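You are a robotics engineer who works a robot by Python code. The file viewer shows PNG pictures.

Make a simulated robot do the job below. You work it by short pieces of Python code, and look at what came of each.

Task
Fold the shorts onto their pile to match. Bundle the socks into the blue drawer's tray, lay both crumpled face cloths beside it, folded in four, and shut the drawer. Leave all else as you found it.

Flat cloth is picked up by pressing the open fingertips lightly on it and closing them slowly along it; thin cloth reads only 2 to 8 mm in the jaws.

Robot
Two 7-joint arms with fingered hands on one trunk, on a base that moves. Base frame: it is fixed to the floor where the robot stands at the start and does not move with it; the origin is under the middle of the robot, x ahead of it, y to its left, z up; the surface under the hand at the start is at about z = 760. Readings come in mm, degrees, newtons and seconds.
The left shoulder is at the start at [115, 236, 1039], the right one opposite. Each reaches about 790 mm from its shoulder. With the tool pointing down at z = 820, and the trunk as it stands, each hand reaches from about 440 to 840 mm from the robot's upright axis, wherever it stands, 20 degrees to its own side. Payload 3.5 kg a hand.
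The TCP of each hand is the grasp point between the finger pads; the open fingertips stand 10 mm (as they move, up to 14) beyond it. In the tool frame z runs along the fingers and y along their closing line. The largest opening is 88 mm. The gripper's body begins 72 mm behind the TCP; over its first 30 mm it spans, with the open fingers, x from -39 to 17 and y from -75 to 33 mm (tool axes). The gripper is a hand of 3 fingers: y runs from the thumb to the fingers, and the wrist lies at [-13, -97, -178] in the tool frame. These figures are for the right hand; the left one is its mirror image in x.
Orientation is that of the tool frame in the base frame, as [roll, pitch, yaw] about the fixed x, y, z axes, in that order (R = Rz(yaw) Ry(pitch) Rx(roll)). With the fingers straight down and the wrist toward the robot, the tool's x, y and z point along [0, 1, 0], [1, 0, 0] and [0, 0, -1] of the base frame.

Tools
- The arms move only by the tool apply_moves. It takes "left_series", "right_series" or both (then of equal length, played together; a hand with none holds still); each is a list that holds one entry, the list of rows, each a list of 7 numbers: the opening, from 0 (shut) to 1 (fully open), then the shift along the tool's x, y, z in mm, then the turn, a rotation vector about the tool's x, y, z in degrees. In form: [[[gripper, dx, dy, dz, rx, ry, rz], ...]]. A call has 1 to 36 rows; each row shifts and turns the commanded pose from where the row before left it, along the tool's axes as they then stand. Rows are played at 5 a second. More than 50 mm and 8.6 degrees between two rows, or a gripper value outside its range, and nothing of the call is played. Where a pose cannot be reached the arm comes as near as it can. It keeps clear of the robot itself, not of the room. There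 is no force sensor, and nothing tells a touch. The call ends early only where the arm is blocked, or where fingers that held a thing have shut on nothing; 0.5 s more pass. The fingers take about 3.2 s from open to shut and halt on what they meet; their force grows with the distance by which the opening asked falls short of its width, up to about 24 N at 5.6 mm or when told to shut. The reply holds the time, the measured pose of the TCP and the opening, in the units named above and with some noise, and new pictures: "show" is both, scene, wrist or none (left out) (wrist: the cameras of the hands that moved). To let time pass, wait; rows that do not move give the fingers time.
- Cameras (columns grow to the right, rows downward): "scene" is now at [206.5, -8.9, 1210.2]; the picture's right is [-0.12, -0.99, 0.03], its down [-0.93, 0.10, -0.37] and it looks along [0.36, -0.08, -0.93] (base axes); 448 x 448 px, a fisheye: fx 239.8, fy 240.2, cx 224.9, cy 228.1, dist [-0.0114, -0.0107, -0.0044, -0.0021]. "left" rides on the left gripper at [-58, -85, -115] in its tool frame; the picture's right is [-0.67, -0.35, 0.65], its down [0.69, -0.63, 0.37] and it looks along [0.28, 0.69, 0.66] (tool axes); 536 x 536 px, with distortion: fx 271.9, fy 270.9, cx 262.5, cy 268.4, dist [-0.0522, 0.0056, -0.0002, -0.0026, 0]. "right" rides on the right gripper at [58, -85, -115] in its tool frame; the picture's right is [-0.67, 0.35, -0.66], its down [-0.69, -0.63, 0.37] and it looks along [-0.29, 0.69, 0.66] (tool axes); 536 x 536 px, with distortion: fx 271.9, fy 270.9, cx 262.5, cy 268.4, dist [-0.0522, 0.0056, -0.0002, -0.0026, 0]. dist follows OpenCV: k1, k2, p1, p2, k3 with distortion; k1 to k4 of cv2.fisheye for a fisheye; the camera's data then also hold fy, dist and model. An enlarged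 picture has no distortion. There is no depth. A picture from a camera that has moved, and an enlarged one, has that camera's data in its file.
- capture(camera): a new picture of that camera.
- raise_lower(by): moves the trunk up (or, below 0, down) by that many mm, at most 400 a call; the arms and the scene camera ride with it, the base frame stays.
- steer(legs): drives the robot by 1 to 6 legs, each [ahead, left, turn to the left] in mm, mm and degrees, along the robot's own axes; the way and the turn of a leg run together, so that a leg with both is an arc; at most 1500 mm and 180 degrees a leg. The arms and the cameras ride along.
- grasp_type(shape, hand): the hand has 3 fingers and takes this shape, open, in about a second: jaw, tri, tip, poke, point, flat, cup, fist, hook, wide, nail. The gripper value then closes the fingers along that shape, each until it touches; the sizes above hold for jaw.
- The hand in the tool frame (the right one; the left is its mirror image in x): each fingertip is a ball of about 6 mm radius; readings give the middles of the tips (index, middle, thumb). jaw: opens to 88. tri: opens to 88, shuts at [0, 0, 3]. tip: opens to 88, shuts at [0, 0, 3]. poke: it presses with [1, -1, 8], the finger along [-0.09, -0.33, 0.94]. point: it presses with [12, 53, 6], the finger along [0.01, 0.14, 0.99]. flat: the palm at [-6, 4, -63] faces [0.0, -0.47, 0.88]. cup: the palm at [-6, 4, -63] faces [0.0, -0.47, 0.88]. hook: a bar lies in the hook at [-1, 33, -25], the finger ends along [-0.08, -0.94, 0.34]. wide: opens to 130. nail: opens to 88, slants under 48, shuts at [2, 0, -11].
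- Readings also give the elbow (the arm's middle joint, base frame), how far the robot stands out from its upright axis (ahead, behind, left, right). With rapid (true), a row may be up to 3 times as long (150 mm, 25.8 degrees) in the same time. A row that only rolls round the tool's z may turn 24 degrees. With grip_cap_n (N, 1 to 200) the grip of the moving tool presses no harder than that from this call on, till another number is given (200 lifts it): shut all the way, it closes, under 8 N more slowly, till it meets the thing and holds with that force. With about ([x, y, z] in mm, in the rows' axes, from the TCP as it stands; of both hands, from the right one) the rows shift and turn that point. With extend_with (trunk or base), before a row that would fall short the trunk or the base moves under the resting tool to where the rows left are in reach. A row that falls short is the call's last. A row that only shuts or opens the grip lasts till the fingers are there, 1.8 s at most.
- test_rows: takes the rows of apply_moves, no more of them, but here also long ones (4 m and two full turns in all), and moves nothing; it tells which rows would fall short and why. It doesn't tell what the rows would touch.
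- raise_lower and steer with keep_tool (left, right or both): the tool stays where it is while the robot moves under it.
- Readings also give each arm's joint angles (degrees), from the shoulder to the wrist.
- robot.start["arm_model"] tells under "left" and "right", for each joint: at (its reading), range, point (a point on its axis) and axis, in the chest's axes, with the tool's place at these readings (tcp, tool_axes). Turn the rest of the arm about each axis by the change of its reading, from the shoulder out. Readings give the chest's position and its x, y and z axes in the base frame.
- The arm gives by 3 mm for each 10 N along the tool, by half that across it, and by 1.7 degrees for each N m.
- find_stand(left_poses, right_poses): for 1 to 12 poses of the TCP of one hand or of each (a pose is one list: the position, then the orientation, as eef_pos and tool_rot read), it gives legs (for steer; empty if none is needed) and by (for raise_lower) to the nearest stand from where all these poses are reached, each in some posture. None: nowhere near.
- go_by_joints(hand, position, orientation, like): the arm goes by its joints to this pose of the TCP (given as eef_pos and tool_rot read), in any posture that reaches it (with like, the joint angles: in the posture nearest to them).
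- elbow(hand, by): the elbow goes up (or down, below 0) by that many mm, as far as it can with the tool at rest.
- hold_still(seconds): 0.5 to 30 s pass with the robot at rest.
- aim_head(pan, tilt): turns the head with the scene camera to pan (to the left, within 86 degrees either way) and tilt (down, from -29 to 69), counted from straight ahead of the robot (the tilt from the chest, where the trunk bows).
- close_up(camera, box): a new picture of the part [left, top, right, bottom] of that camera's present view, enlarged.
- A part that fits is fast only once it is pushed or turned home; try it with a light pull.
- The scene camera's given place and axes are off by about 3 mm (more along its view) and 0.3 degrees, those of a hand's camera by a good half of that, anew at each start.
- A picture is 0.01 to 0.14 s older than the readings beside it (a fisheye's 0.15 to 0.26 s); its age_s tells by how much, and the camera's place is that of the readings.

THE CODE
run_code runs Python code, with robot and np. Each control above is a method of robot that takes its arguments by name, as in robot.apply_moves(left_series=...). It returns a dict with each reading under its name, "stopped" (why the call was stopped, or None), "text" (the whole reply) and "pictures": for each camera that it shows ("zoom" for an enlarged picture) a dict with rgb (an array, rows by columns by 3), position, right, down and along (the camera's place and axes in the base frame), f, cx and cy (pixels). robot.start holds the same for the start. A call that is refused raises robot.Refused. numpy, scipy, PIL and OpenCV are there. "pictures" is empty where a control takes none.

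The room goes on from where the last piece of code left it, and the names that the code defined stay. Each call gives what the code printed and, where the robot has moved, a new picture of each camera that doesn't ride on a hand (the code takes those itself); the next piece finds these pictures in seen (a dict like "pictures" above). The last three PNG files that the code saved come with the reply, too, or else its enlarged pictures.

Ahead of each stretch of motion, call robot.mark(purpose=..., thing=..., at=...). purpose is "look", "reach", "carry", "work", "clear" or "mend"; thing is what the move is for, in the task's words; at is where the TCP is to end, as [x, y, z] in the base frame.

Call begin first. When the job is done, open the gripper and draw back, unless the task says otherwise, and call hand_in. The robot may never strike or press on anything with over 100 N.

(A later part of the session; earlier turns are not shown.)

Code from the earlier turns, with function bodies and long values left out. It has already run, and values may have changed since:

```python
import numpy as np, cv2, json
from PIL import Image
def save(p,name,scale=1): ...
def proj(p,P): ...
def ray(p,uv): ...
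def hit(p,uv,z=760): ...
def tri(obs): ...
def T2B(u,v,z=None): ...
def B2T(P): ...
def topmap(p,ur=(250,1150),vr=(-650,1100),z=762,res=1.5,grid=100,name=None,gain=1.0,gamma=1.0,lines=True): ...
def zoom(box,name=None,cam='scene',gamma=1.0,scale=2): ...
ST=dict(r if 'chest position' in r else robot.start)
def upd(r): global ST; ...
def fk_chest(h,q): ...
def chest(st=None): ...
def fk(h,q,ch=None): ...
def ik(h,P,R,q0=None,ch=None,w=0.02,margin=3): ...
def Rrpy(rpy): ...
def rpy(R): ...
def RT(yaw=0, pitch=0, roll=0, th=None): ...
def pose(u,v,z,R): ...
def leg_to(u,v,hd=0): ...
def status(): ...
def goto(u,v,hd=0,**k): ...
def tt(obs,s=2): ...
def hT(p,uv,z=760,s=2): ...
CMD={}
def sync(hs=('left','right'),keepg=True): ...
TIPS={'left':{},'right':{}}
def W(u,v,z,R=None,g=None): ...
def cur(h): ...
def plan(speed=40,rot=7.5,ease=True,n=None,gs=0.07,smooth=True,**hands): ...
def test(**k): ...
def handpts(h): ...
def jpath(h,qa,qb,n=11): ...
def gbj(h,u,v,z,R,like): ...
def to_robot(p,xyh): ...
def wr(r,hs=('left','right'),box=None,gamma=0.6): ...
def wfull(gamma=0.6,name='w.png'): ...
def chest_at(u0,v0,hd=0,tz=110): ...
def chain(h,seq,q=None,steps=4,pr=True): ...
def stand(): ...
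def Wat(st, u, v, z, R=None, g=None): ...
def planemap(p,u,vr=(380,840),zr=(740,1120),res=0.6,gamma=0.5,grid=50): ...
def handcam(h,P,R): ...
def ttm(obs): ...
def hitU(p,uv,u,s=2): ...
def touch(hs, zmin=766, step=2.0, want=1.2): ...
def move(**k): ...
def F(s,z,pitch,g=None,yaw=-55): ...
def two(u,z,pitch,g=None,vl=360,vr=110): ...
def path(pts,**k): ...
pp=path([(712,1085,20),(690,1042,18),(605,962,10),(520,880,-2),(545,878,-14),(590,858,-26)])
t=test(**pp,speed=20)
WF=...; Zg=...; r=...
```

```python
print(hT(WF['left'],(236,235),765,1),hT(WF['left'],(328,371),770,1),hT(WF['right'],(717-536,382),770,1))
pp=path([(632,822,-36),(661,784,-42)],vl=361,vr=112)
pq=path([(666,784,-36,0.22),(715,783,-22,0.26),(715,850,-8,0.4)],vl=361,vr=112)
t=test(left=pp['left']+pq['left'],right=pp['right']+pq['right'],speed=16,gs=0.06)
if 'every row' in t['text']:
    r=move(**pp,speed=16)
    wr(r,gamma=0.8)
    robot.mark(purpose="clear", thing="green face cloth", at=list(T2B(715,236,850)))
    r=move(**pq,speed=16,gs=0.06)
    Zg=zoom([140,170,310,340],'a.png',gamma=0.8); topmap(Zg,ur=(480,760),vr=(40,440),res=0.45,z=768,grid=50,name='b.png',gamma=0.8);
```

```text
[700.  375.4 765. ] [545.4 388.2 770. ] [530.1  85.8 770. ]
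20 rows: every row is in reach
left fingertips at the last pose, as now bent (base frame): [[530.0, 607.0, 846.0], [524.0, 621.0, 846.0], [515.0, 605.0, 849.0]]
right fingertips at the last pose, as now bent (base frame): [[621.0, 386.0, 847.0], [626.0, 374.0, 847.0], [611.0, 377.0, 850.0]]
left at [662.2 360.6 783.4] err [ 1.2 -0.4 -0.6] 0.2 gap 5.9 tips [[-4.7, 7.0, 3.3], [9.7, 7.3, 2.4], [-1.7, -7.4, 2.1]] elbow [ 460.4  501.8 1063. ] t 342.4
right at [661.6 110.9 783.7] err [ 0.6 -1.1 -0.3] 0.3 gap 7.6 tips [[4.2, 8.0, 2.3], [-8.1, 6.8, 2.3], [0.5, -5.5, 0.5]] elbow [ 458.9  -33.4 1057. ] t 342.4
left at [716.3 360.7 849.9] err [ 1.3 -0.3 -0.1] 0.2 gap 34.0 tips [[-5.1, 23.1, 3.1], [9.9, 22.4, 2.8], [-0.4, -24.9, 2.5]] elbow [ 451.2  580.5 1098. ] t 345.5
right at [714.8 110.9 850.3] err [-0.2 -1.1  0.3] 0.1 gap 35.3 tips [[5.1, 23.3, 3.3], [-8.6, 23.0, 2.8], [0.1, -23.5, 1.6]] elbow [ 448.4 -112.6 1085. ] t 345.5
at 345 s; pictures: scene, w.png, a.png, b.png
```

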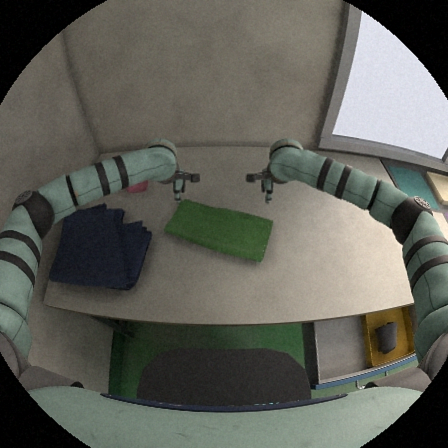

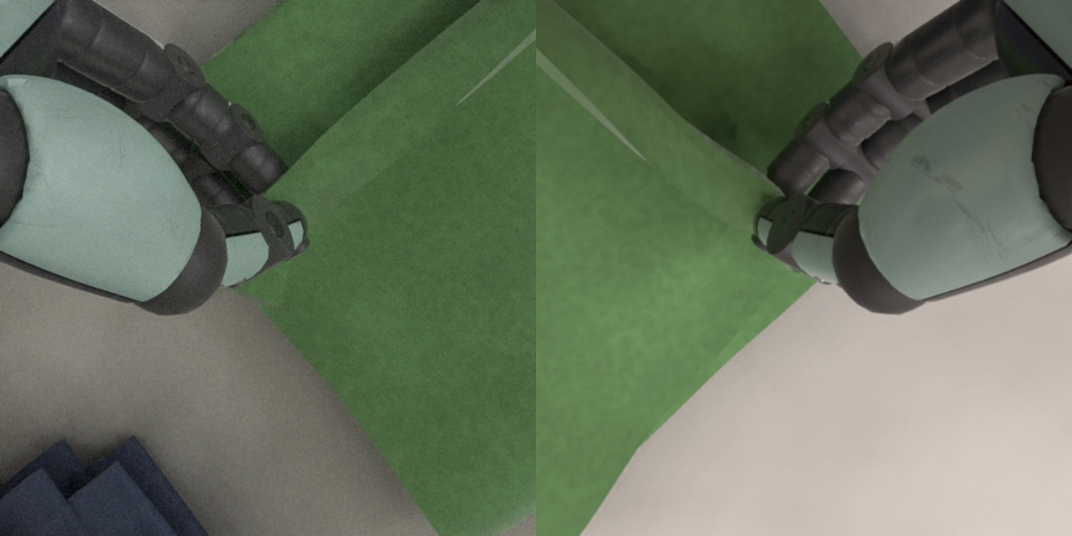

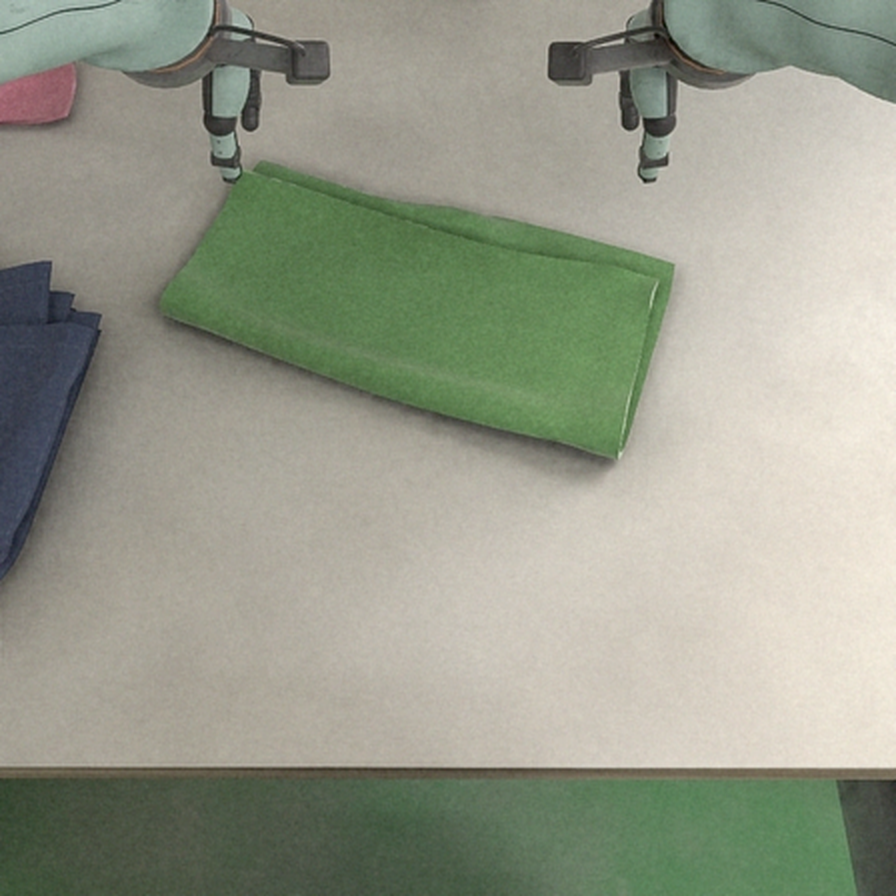

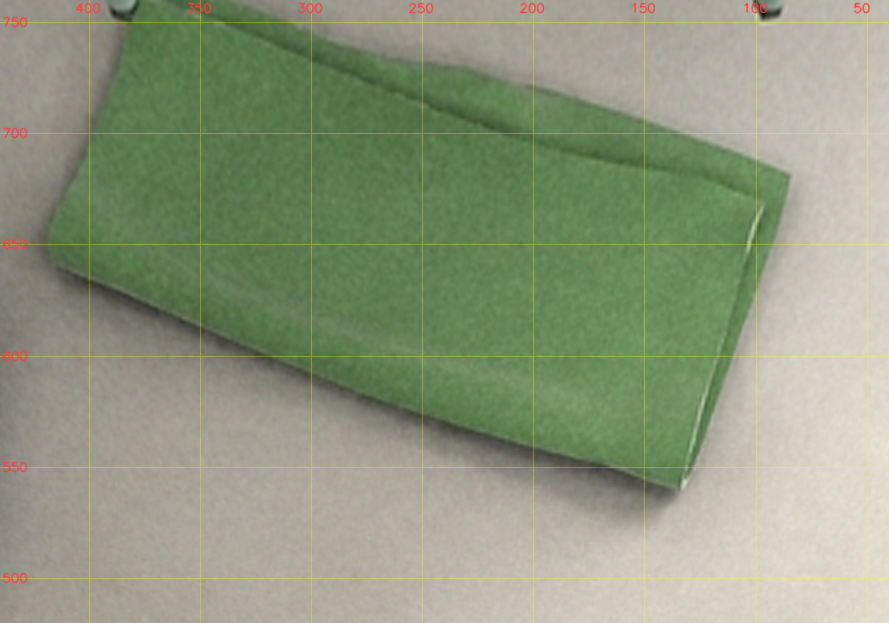

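```python
robot.mark(purpose="reach", thing="green face cloth", at=list(T2B(700,384,772)))
G=(150,240,-15)
L=[Wat(G,700,384,850,RT(-110,3),0.4)]; Rr=[Wat(G,600,-150,900,RT(0,5),0.5)]
t=test(left=L,right=Rr)
if 'every row' in t['text']:
    r=move(left=L,right=Rr)
    r=goto(*G); sync()
    L=[W(700,384,795,RT(-110,3),0.4)]
    r=move(left=L,speed=25)
    WF=wfull(0.8)
    topmap(WF['left'],ur=(600,800),vr=(280,480),res=0.3,z=768,grid=20,gamma=0.8,name='b.png');
```

```text
15 rows: every row is in reach
left fingertips at the last pose, as now bent (base frame): [[365.0, 685.0, 848.0], [379.0, 689.0, 849.0], [356.0, 731.0, 846.0]]
right fingertips at the last pose, as now bent (base frame): [[624.0, 242.0, 899.0], [632.0, 231.0, 899.0], [590.0, 210.0, 896.0]]
left at [609.  513.1 850.3] err [ 0.3 -0.4  0.3] 0.1 gap 34.0 tips [[-5.1, 23.1, 3.1], [9.9, 22.4, 2.8], [-0.4, -24.9, 2.5]] elbow [ 358.3  697.6 1082. ] t 348.8
right at [648.  -29.6 900.3] err [ 0.4 -1.2  0.3] 0.2 gap 42.6 tips [[5.7, 27.6, 3.4], [-10.1, 28.6, 3.2], [-1.2, -27.8, 1.5]] elbow [ 332.7 -261.4 1131. ] t 348.8
t 350.1 stop None base uv [145.8 235.9] hd -14.4 chest z 1161.7 [-238.0, 216.0]
  left [698.1 385.4 851.2] [177.0, 0.0, 3.1] gap 34.0 q [53.1, 62.9, -52.3, 76.9, 141.8, -84.4, -59.0]
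  right [ 598.7 -149.5  901.2] [175.1, -0.1, 113.0] gap 42.6 q [56.4, 74.9, -60.1, 110.9, 63.9, -54.2, 63.0]
left at [701.5 382.8 794.7] err [ 1.5 -1.2 -0.3] 0.3 gap 34.0 tips [[-5.1, 23.1, 3.1], [9.9, 22.4, 2.8], [-0.4, -24.9, 2.5]] elbow [ 503.1  608.6 1051. ] t 352.2
at 352 s; pictures: scene, w.png, b.png
```

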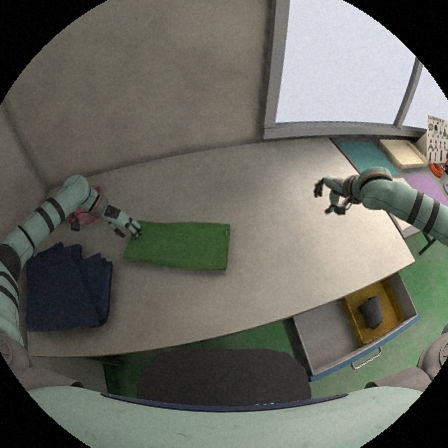

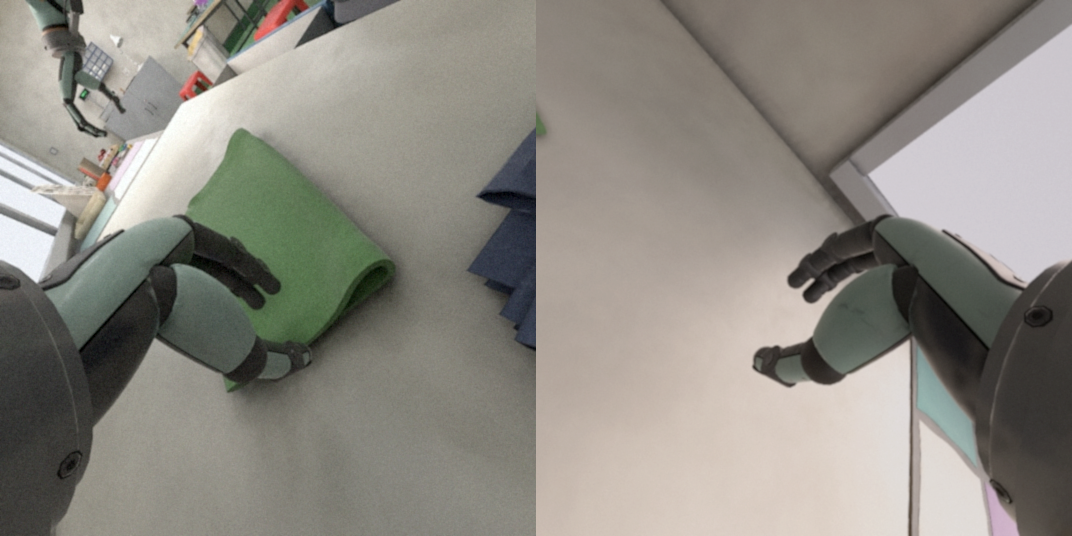

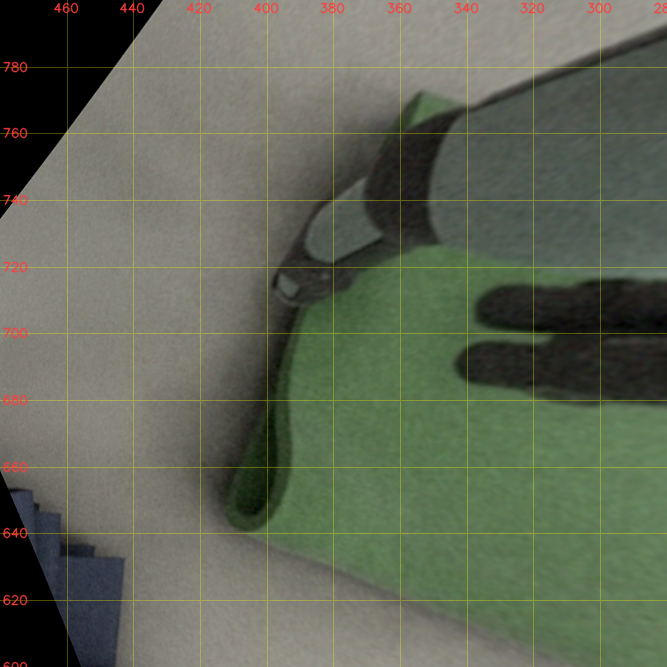

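```python
n=np.array([0.342,0.94]); E=np.array([705.5,390.]); Tg=np.array([611,109.])
def Q(p,z,pitch,g=None,yaw=-110): return W(p[0],p[1],z,RT(yaw,pitch),g)
fold=[Q(E-45*n,815,-8),Q(E-110*n,880,-22),Q(E-190*n,868,-34)]
t=test(left=[Q(E-13*n,770,3)]+fold+[Q(Tg+44*n,795,-40),Q(Tg-10*n,800,-22)],speed=20)
if 'every row' in t['text']:
    r=move(left=[Q(E-13*n,770,3,0.42)],speed=12)
    r=move(left=[Q(E-30*n,768.7,1,0.0)],gs=0.045,ease=False,extra=2,cap=11)
    wr(r,hs=('left',),gamma=0.8); Image.open('w.png').save('w0.png')
    robot.mark(purpose="work", thing="green face cloth", at=list(T2B(*(Tg+44*n),795)))
    if not r['stopped']:
        r=move(left=fold,speed=20)
        WF=wfull(0.8); Zg=zoom([110,150,270,310],'a.png',gamma=0.8)
```

```text
23 rows: every row is in reach
left fingertips at the last pose, as now bent (base frame): [[519.0, 307.0, 787.0], [533.0, 307.0, 788.0], [522.0, 350.0, 806.0]]
left at [701.8 376.6 773. ] err [ 0.7 -1.2  3. ] 0.5 gap 35.3 tips [[-5.0, 22.4, 2.8], [9.9, 22.4, 2.8], [0.2, -24.8, 3.1]] elbow [ 504.   595.2 1037. ] t 353.7
left at [696.8 360.6 772.5] err [ 1.5 -1.2  3.8] 0.1 gap 11.9 tips [[-5.1, 6.0, 1.8], [9.9, 9.0, 0.5], [-0.7, -9.8, 1.2]] elbow [ 506.9  591.8 1038. ] t 356.4
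left at [641.3 210.1 867.2] err [ 0.8 -1.3 -0.8] 0.2 gap 5.0 tips [[-4.9, 5.7, 2.3], [9.2, 6.6, 1.7], [-0.8, -9.0, 1.9]] elbow [ 571.   462.9 1126. ] t 360.2
at 360 s; pictures: scene, w0.png, w.png, a.png
```

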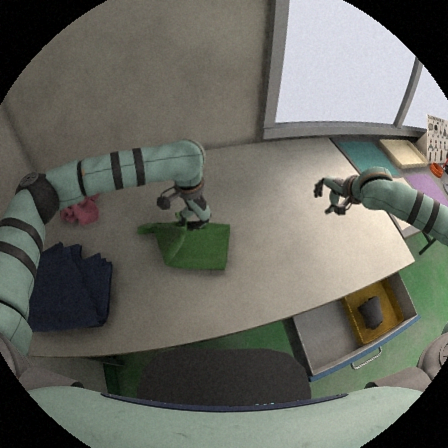

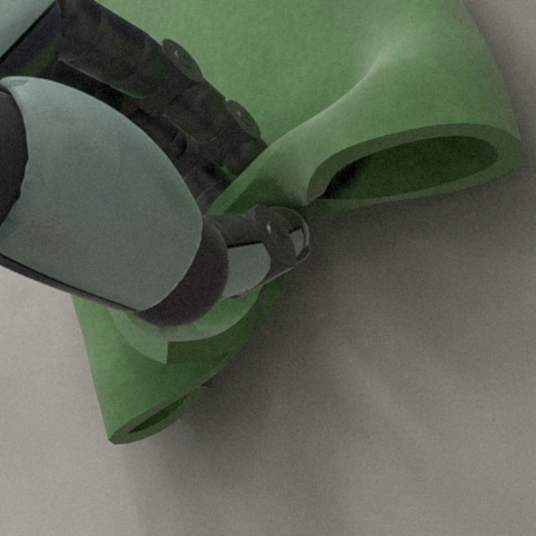

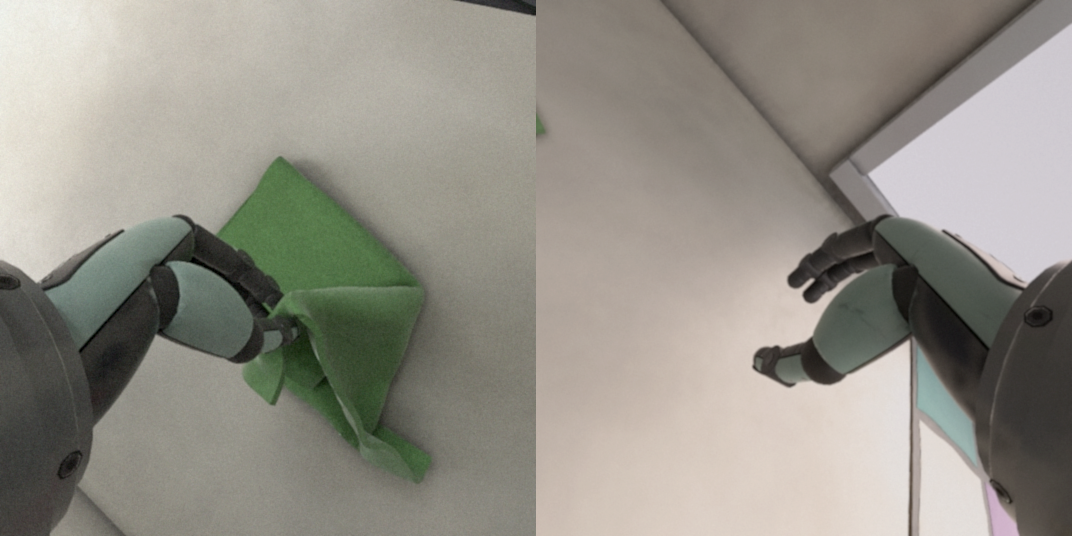

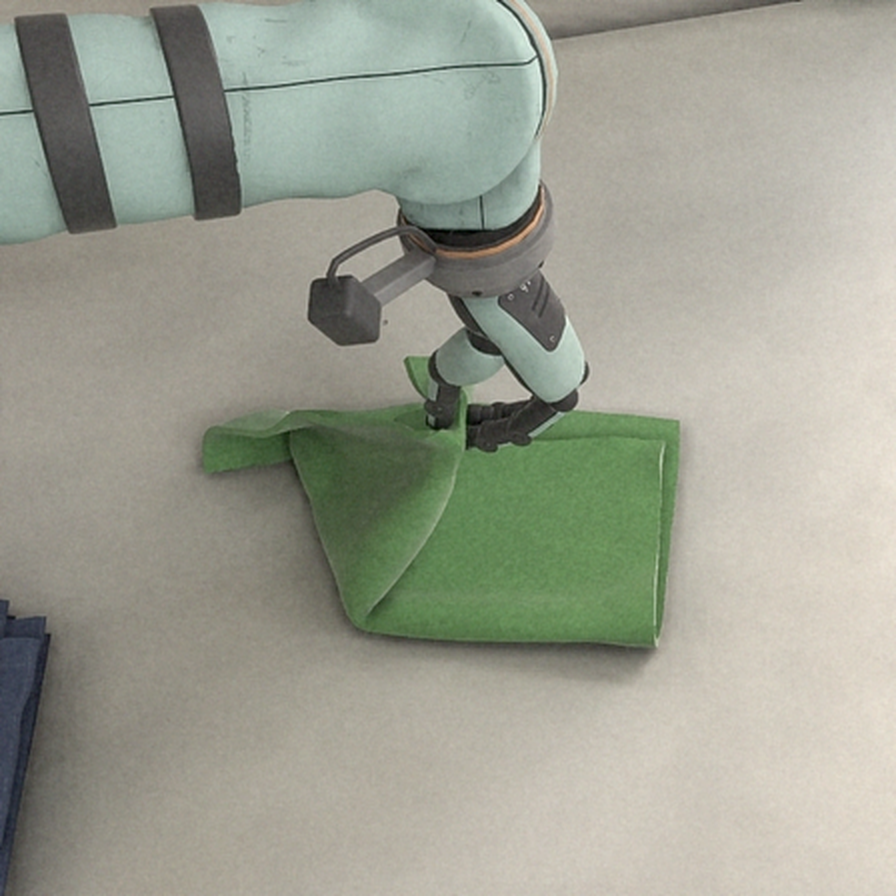

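```python
robot.mark(purpose="mend", thing="green face cloth", at=list(T2B(*(E-30*n),785)))
r=move(left=[Q(E-115*n,872,-20),Q(E-52*n,820,-3),Q(E-28*n,786,10)],speed=20)
WF=wfull(0.8); Zg=zoom([90,170,250,330],'a.png',gamma=0.8)
```

```text
left at [697.  362.5 785.3] err [ 1.  -1.1 -0.7] 0.1 gap 2.0 tips [[-4.6, 8.1, 2.9], [9.3, 6.8, 3.0], [-0.6, -7.5, 1.4]] elbow [ 501.8  595.  1033. ] t 364.1
at 364 s; pictures: scene, w.png, a.png
```

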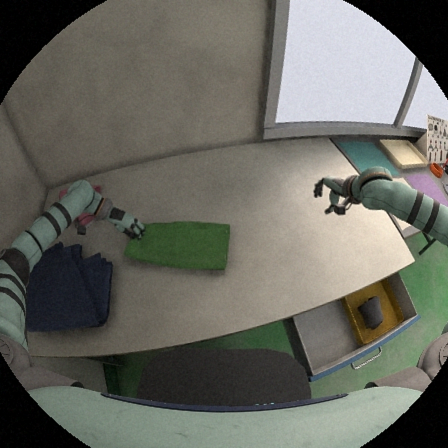

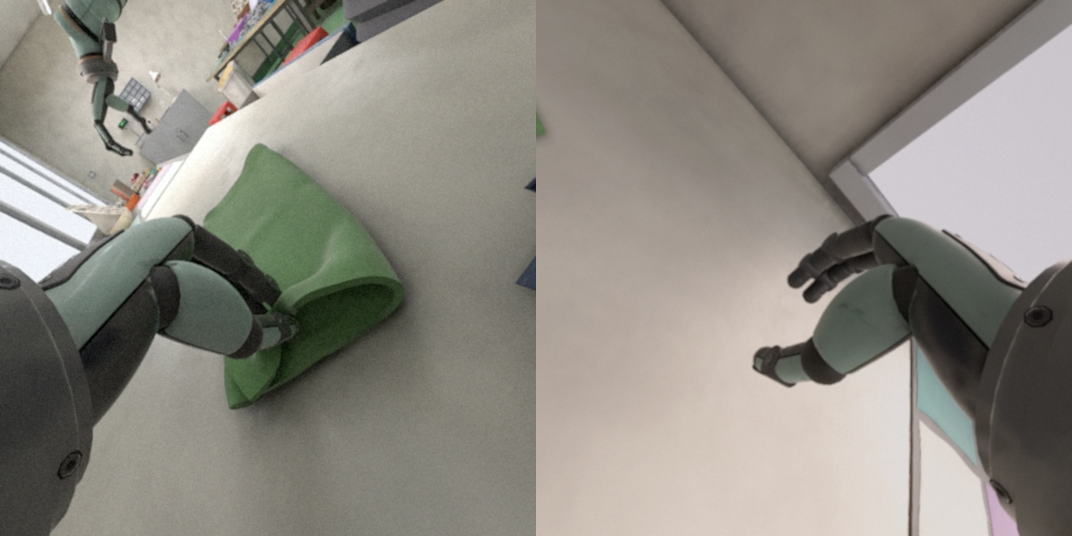

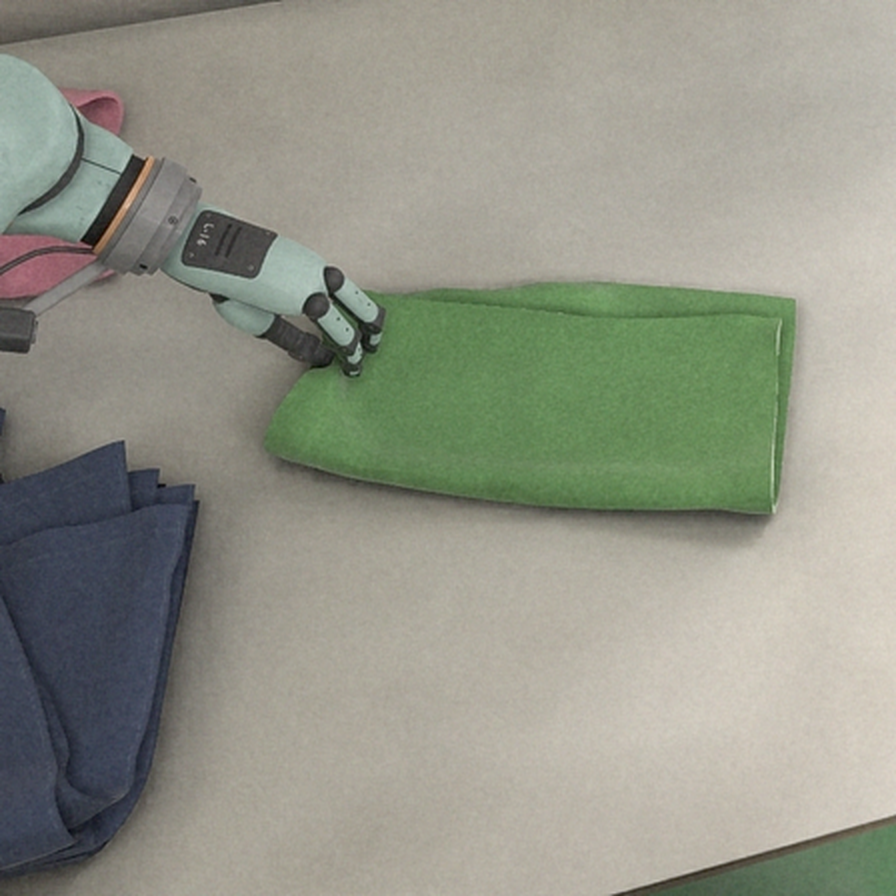

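```python
status()
p=robot.capture(camera='scene')['pictures']['scene']
topmap(p,(400,1070),(-50,800),765,1.0,50,'top.png',0.8)
d=wfull(0.8)
```

```text
t 364.1 stop None base uv [145.8 235.9] hd -14.4 chest z 1161.8 [-238.0, 216.0]
  left [697.  362.5 785.3] [170.0, 0.0, 2.9] gap 2.0 q [48.4, 52.4, -49.6, 64.1, 143.1, -84.6, -69.8]
  right [ 600.6 -150.1  900. ] [175.2, -0.1, 113.0] gap 42.6 q [56.4, 74.8, -60.1, 110.7, 63.9, -54.2, 62.9]
at 364 s; pictures: top.png, w.png
```

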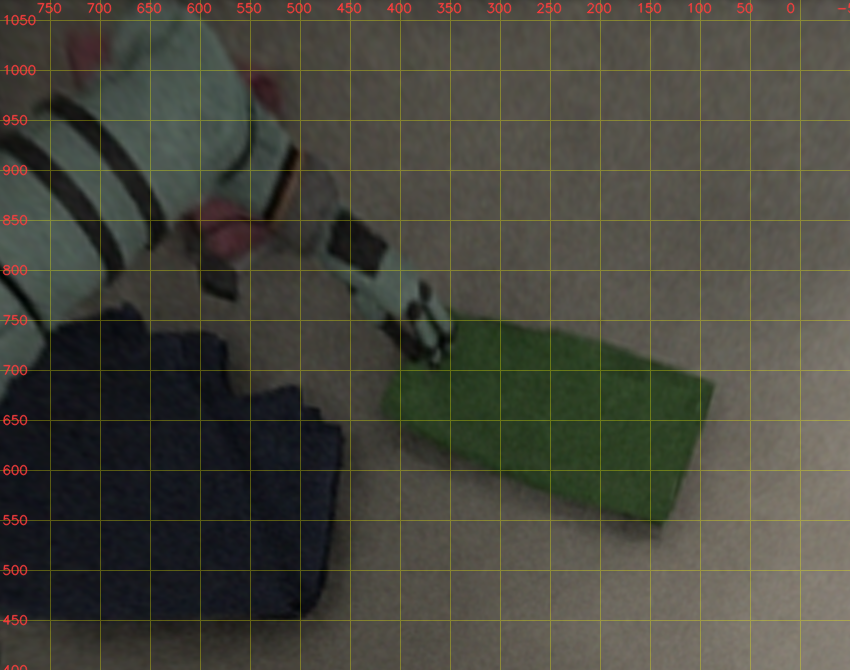

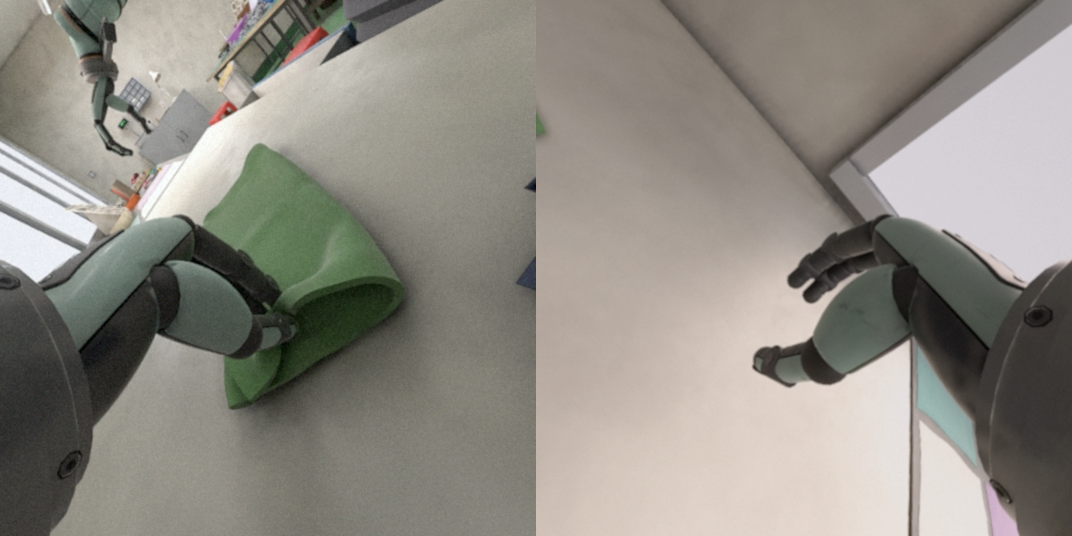

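```python
Z=zoom([180,230,420,430],'z.png',cam='left',gamma=0.7,scale=2)
print(CMD['left'][2], ST.keys())
Z2=zoom([130,130,330,290],'z2.png',gamma=0.7,scale=2)
```

```text
0.0 dict_keys(['stopped', 'text', 'clock', 'left_eef_pos', 'left_tool_rot', 'left_finger_gap', 'left_shape', 'left_fingertips', 'left_joint angles', 'left_elbow', 'right_eef_pos', 'right_tool_rot', 'right_finger_gap', 'right_shape', 'right_fingertips', 'right_joint angles', 'right_elbow', "left joints allow a turn about the tool's z of", 'trunk travel left (down, up)', 'robot x, y, heading', 'stands out', 'chest position', 'chest axes', 'head pan, tilt'])
at 364 s; pictures: z.png, z2.png
```

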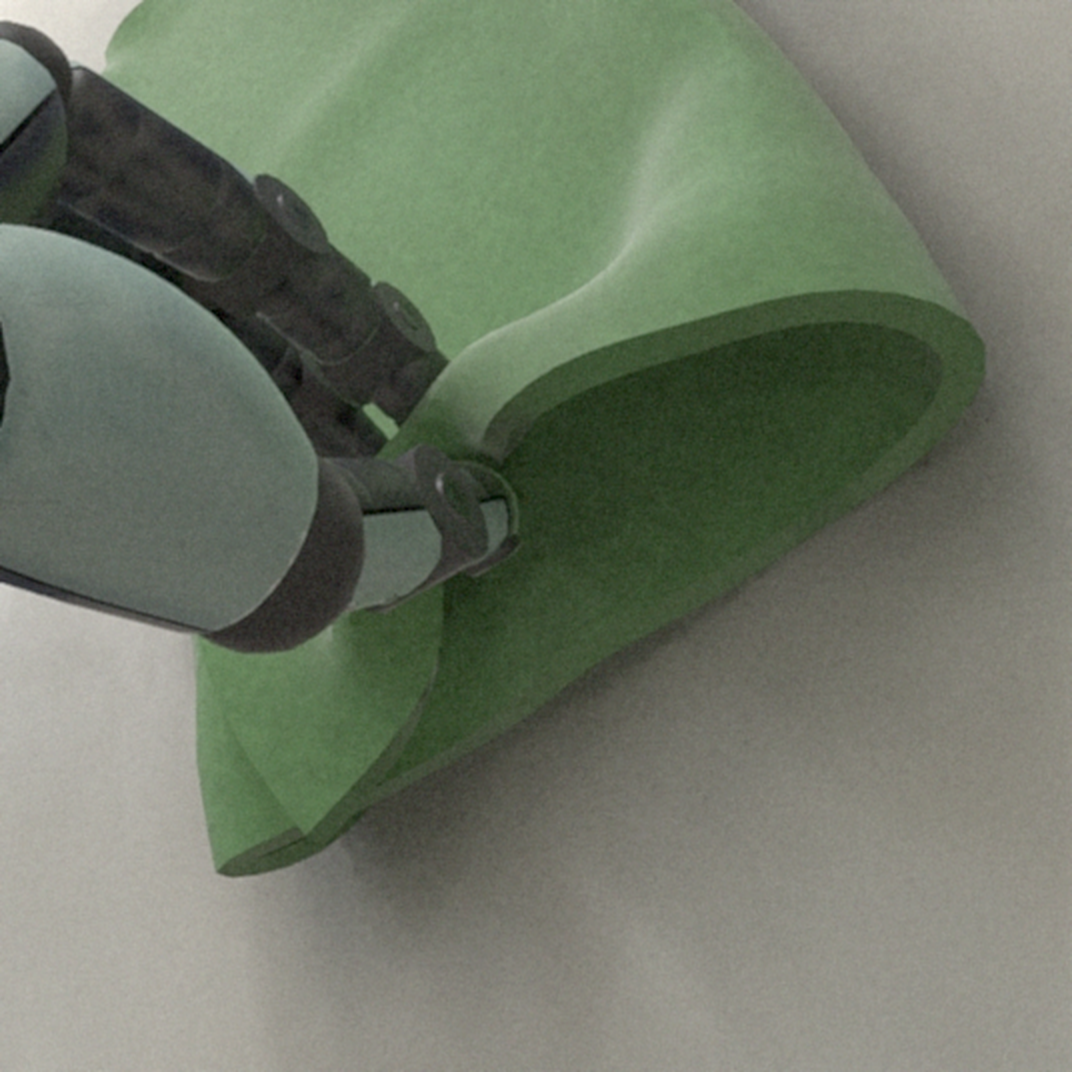

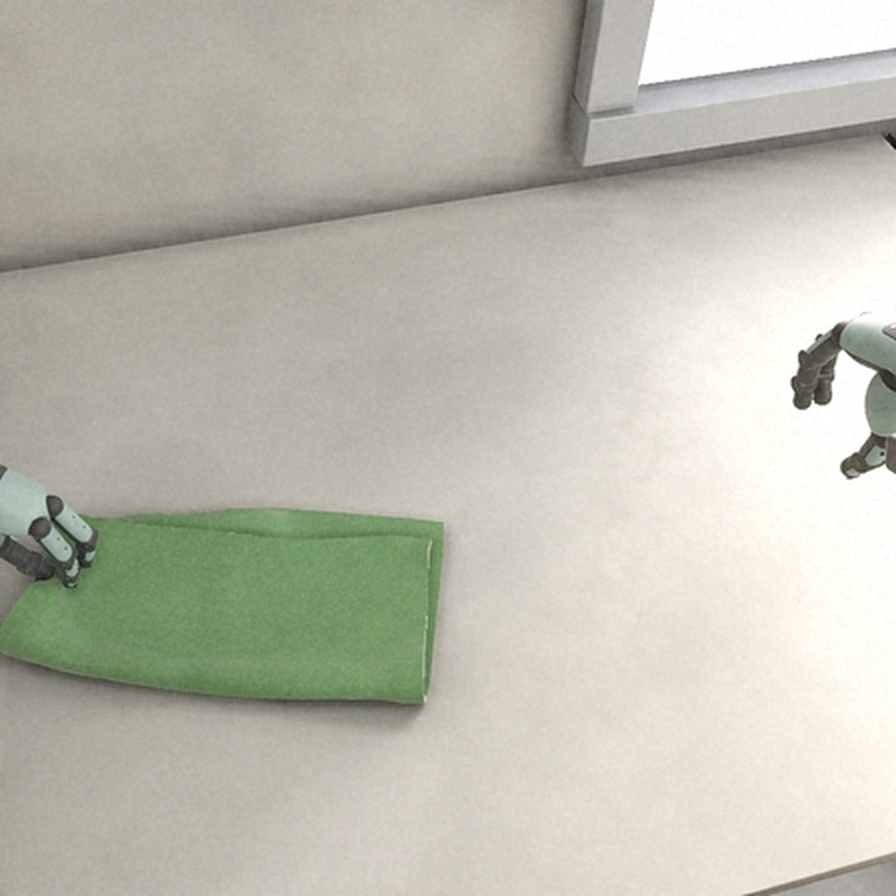

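```python
m_=np.array([0.94,-0.342]); n=np.array(n); E=np.array(E)
G=E+12*m_-33*n
robot.mark(purpose='mend',thing='green face cloth',at=list(T2B(G[0],G[1],808)))
c=np.array([697,362.5])
r=move(left=[Q(c+2*n,786,8,0.2),Q(c+4*n,795,4,0.45),Q(G,808,-2,0.92)],speed=60,gs=0.07,cap=22,extra=1)
Z=zoom([150,200,450,500],'z.png',cam='left',gamma=0.7,scale=2)
Z2=zoom([100,150,260,290],'z2.png',gamma=0.7,scale=2)
```

```text
left at [706.7 353.9 807.3] err [ 1.2 -1.  -0.7] 0.2 gap 78.5 tips [[-4.5, 46.0, 3.1], [10.0, 47.0, 3.5], [0.1, -46.3, 1.2]] elbow [ 517.2  592.9 1063. ] t 368.0
at 368 s; pictures: scene, z.png, z2.png
```

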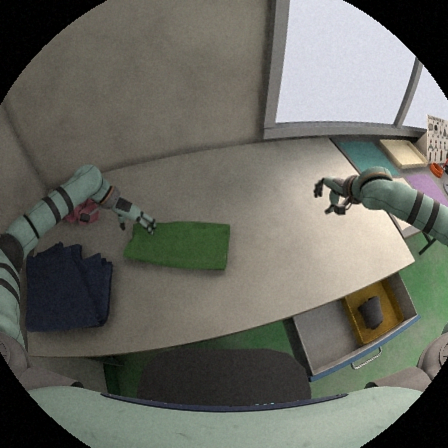

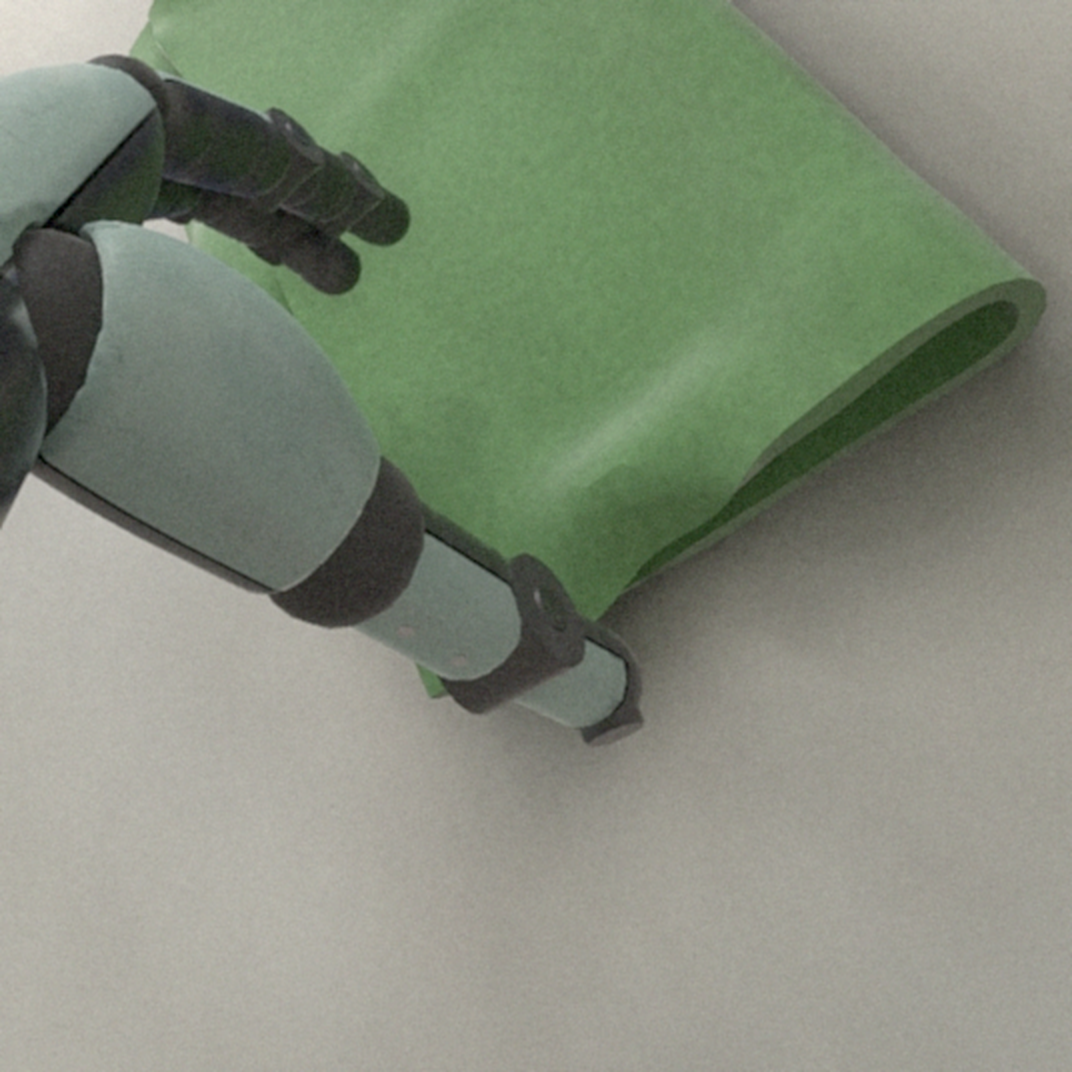

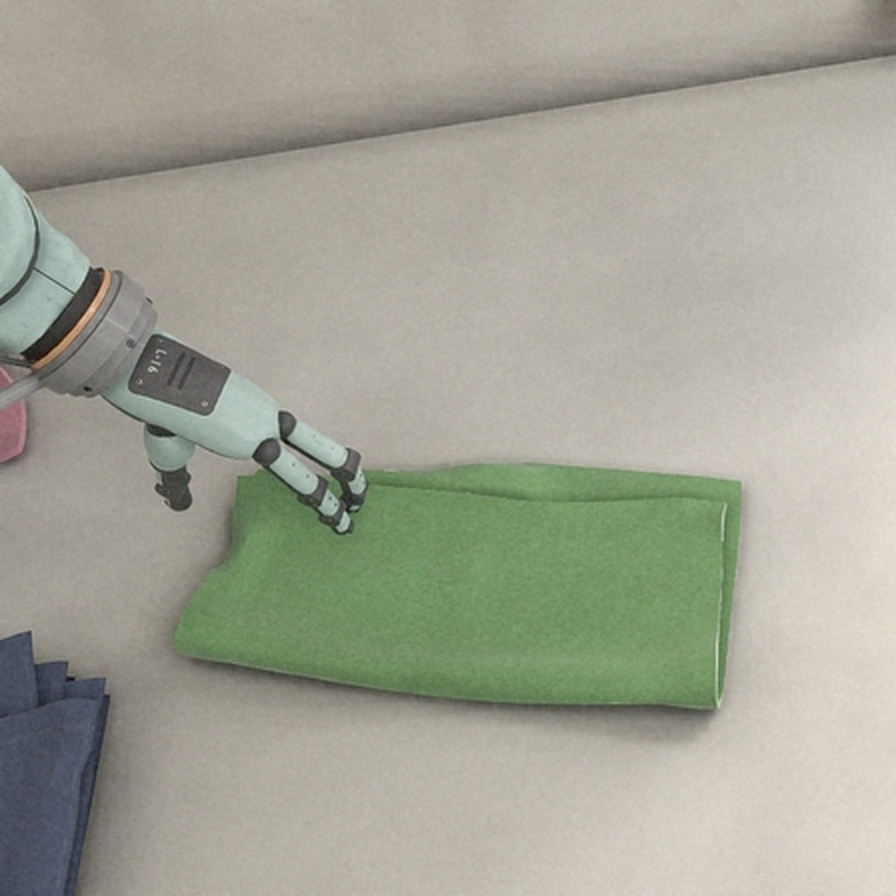

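```python
print('wrist lower edge',[hT(Z,uv,763).round(0) for uv in [(432,697),(625,594),(800,490),(1010,355)]])
print('wrist top edge',[hT(Z,uv,770).round(0) for uv in [(600,612),(650,555),(730,500)]])
print('scene',[hT(Z2,uv,z).round(0) for uv,z in [((238,478),766),((232,545),766),((176,650),772),((741,481),765),((720,706),770),((724,503),770),((500,464),766),((500,498),770),((450,692),772)]])
print(ttm([(Z,(432,697),2),(Z2,(238,478),2)]))
for g_,t_ in sorted(TIPS['left'].items()): print(g_,t_)
```

```text
wrist lower edge [array([765., 354., 763.]), array([723., 377., 763.]), array([689., 393., 763.]), array([654., 409., 763.])]
wrist top edge [array([726., 378., 770.]), array([713., 380., 770.]), array([697., 387., 770.])]
scene [array([763., 382., 766.]), array([714., 387., 766.]), array([646., 417., 772.]), array([684.,  84., 765.]), array([540., 135., 770.]), array([667.,  99., 770.]), array([733., 225., 766.]), array([705., 229., 770.]), array([583., 274., 772.])]
(array([745.5, 373.8, 793. ]), [4.1, 4.1])
0.0 [[-6.9, 2.2, 2.8], [10.1, 4.0, 5.3], [0.0, -12.8, 3.4]]
0.7 [[-2.5, 2.7, 3.0], [10.0, 2.7, 4.3], [0.6, -14.5, 2.5]]
2.0 [[-4.6, 8.1, 2.9], [9.3, 6.8, 3.0], [-0.6, -7.5, 1.4]]
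2.3 [[-5.0, 6.2, 3.3], [9.0, 6.3, 2.1], [1.2, -1.9, 0.8]]
2.6 [[-5.3, 2.2, 3.1], [8.9, 2.7, 3.7], [1.1, -16.7, 2.9]]
3.0 [[-6.3, 5.4, 2.8], [9.8, 9.8, 3.8], [2.1, 0.9, -1.2]]
3.3 [[-6.3, 5.4, 2.8], [9.8, 9.8, 3.8], [2.1, 0.9, -1.2]]
4.6 [[-7.0, 7.1, 3.1], [9.7, 6.0, 1.2], [0.3, -2.5, 0.0]]
5.0 [[-4.9, 5.7, 2.3], [9.2, 6.6, 1.7], [-0.8, -9.0, 1.9]]
5.3 [[-6.2, 7.3, 2.2], [9.7, 6.0, 1.2], [-1.1, -3.6, 0.5]]
5.9 [[-4.7, 7.0, 3.3], [9.7, 7.3, 2.4], [-1.7, -7.4, 2.1]]
6.9 [[-12.3, 6.6, 1.7], [9.0, 9.8, 1.8], [-1.9, -1.5, -1.0]]
7.3 [[-4.7, 8.2, 3.0], [8.9, 8.1, 2.1], [-2.5, -6.0, 1.3]]
7.6 [[-4.6, 8.5, 2.9], [10.2, 9.6, 2.9], [-1.7, -5.3, 0.9]]
8.6 [[-5.3, 7.6, 2.1], [8.6, 8.8, 2.4], [-1.5, -5.0, 0.6]]
9.2 [[-8.5, 10.6, 3.2], [8.9, 13.2, 2.8], [1.3, -4.3, 0.6]]
9.9 [[-4.7, 8.2, 3.2], [8.9, 9.0, 2.1], [-1.1, -6.8, 0.7]]
10.2 [[-6.9, 11.1, 3.1], [8.7, 11.5, 3.3], [-3.4, -5.6, 0.7]]
11.2 [[-5.0, 8.1, 2.9], [8.6, 9.3, 3.0], [0.7, -13.0, 2.2]]
11.9 [[-5.1, 6.0, 1.8], [9.9, 9.0, 0.5], [-0.7, -9.8, 1.2]]
13.2 [[-6.6, 11.3, 2.2], [8.6, 12.5, 1.7], [-2.4, -7.2, 1.4]]
22.8 [[-5.0, 18.3, 3.6], [8.8, 17.2, 2.8], [0.2, -16.9, 2.2]]
29.0 [[-5.1, 21.4, 3.5], [8.7, 22.5, 3.8], [0.5, -22.1, 3.6]]
29.7 [[-5.3, 19.8, 3.0], [9.2, 19.8, 2.8], [-0.3, -22.4, 1.1]]
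34.0 [[-5.1, 23.1, 3.1], [9.9, 22.4, 2.8], [-0.4, -24.9, 2.5]]
35.3 [[-5.0, 22.4, 2.8], [9.9, 22.4, 2.8], [0.2, -24.8, 3.1]]
38.9 [[-4.5, 25.3, 2.8], [8.8, 26.6, 2.5], [0.0, -26.4, 2.3]]
41.9 [[-4.3, 27.1, 3.7], [9.2, 27.0, 3.2], [0.8, -28.4, 2.4]]
45.5 [[-4.3, 30.9, 3.7], [9.2, 29.6, 3.2], [1.1, -30.5, 1.6]]
46.9 [[-4.7, 30.3, 4.1], [9.1, 30.3, 3.5], [0.1, -30.5, 3.1]]
47.2 [[-4.7, 30.1, 4.1], [9.7, 30.9, 4.3], [-0.4, -29.0, 3.0]]
47.9 [[-4.3, 30.8, 4.0], [9.3, 30.0, 3.7], [0.6, -30.6, 1.6]]
48.2 [[-5.5, 29.7, 2.8], [8.5, 29.9, 3.5], [0.5, -31.5, 1.7]]
48.8 [[-4.7, 30.1, 4.1], [8.8, 30.1, 4.9], [0.3, -31.1, 2.5]]
50.2 [[-5.1, 32.2, 3.3], [9.0, 32.1, 2.9], [-0.4, -33.0, 2.0]]
51.5 [[-5.9, 31.9, 2.4], [8.9, 32.3, 3.0], [-0.2, -33.3, 2.8]]
52.1 [[-4.4, 31.7, 3.0], [10.0, 33.1, 3.4], [-0.2, -33.4, 1.3]]
53.5 [[-5.4, 31.6, 3.0], [8.9, 31.6, 3.1], [-0.1, -33.2, 3.3]]
58.4 [[-4.5, 36.9, 2.3], [9.6, 36.8, 3.0], [-0.4, -37.7, 1.9]]
63.4 [[-4.5, 36.1, 4.2], [9.8, 36.1, 4.4], [-0.1, -37.0, 2.8]]
65.7 [[-5.1, 38.9, 3.6], [8.8, 39.1, 2.9], [-0.5, -39.3, 3.1]]
67.0 [[-4.7, 38.5, 4.0], [8.9, 39.7, 3.3], [-0.5, -39.3, 3.1]]
67.3 [[-4.7, 38.5, 4.0], [8.9, 39.7, 3.3], [-0.5, -39.3, 3.1]]
78.5 [[-4.5, 46.0, 3.1], [10.0, 47.0, 3.5], [0.1, -46.3, 1.2]]
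at 368 s; pictures: none, as the robot has not moved
```

```python
Ed=np.array([716,380.5])
A=[Q(Ed-26*n,782,6,0.78),Q(Ed-26*n,772.5,7,0.77)]
B=[Q(Ed-40*n,772.3,11,0.44),Q(Ed-54*n,772,18,0.12),Q(Ed-55*n,772,18,0.0)]
t=test(left=A+B,speed=40); print(t['text'][:600])
print([ (j['range']) for j in robot.start['arm_model']['left']['joints']] if 'joints' in robot.start['arm_model']['left'] else robot.start['arm_model']['left'].keys())
```

```text
16 rows: every row is in reach
left fingertips at the last pose, as now bent (base frame): [[514.0, 528.0, 782.0], [529.0, 528.0, 783.0], [514.0, 617.0, 755.0]]
every row is in reach
left fingertips at the last pose, as now bent (base frame): [[514.0, 528.0, 782.0], [529.0, 528.0, 783.0], [514.0, 617.0, 755.0]]
dict_keys(['at', 'range', 'point', 'axis', 'slides', 'tcp', 'tool_axes'])
at 368 s; pictures: scene
```

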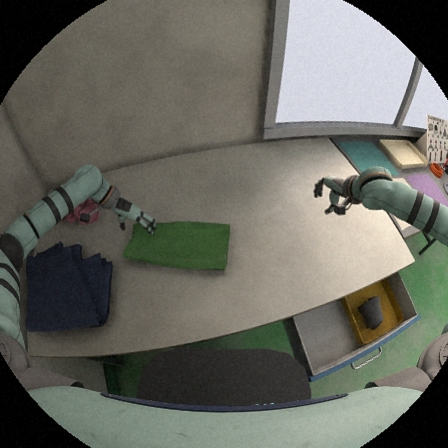

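```python
robot.mark(purpose='reach',thing='green face cloth',at=list(T2B(*(Ed-55*n),772)))
r=move(left=A,speed=15,gs=0.06)
r=move(left=B,speed=10,gs=0.045,extra=2,ease=False,cap=18)
Z=zoom([170,220,410,460],'z.png',cam='left',gamma=0.7,scale=2)
Z2=zoom([100,150,260,290],'z2.png',gamma=0.7,scale=2)
```

```text
left at [708.4 353.8 774.4] err [ 1.3 -2.2  1.9] 0.4 gap 67.7 tips [[-4.8, 40.4, 3.2], [9.7, 40.7, 3.5], [0.0, -38.9, 3.1]] elbow [ 511.5  576.9 1032. ] t 369.4
left at [698.9 328.1 772.7] err [ 1.7 -0.7  0.7] 0.3 gap 12.5 tips [[-4.1, 12.0, 2.9], [9.0, 12.8, 3.2], [-1.2, -3.8, -0.8]] elbow [ 503.2  559.7 1005. ] t 373.8
at 374 s; pictures: scene, z.png, z2.png
```

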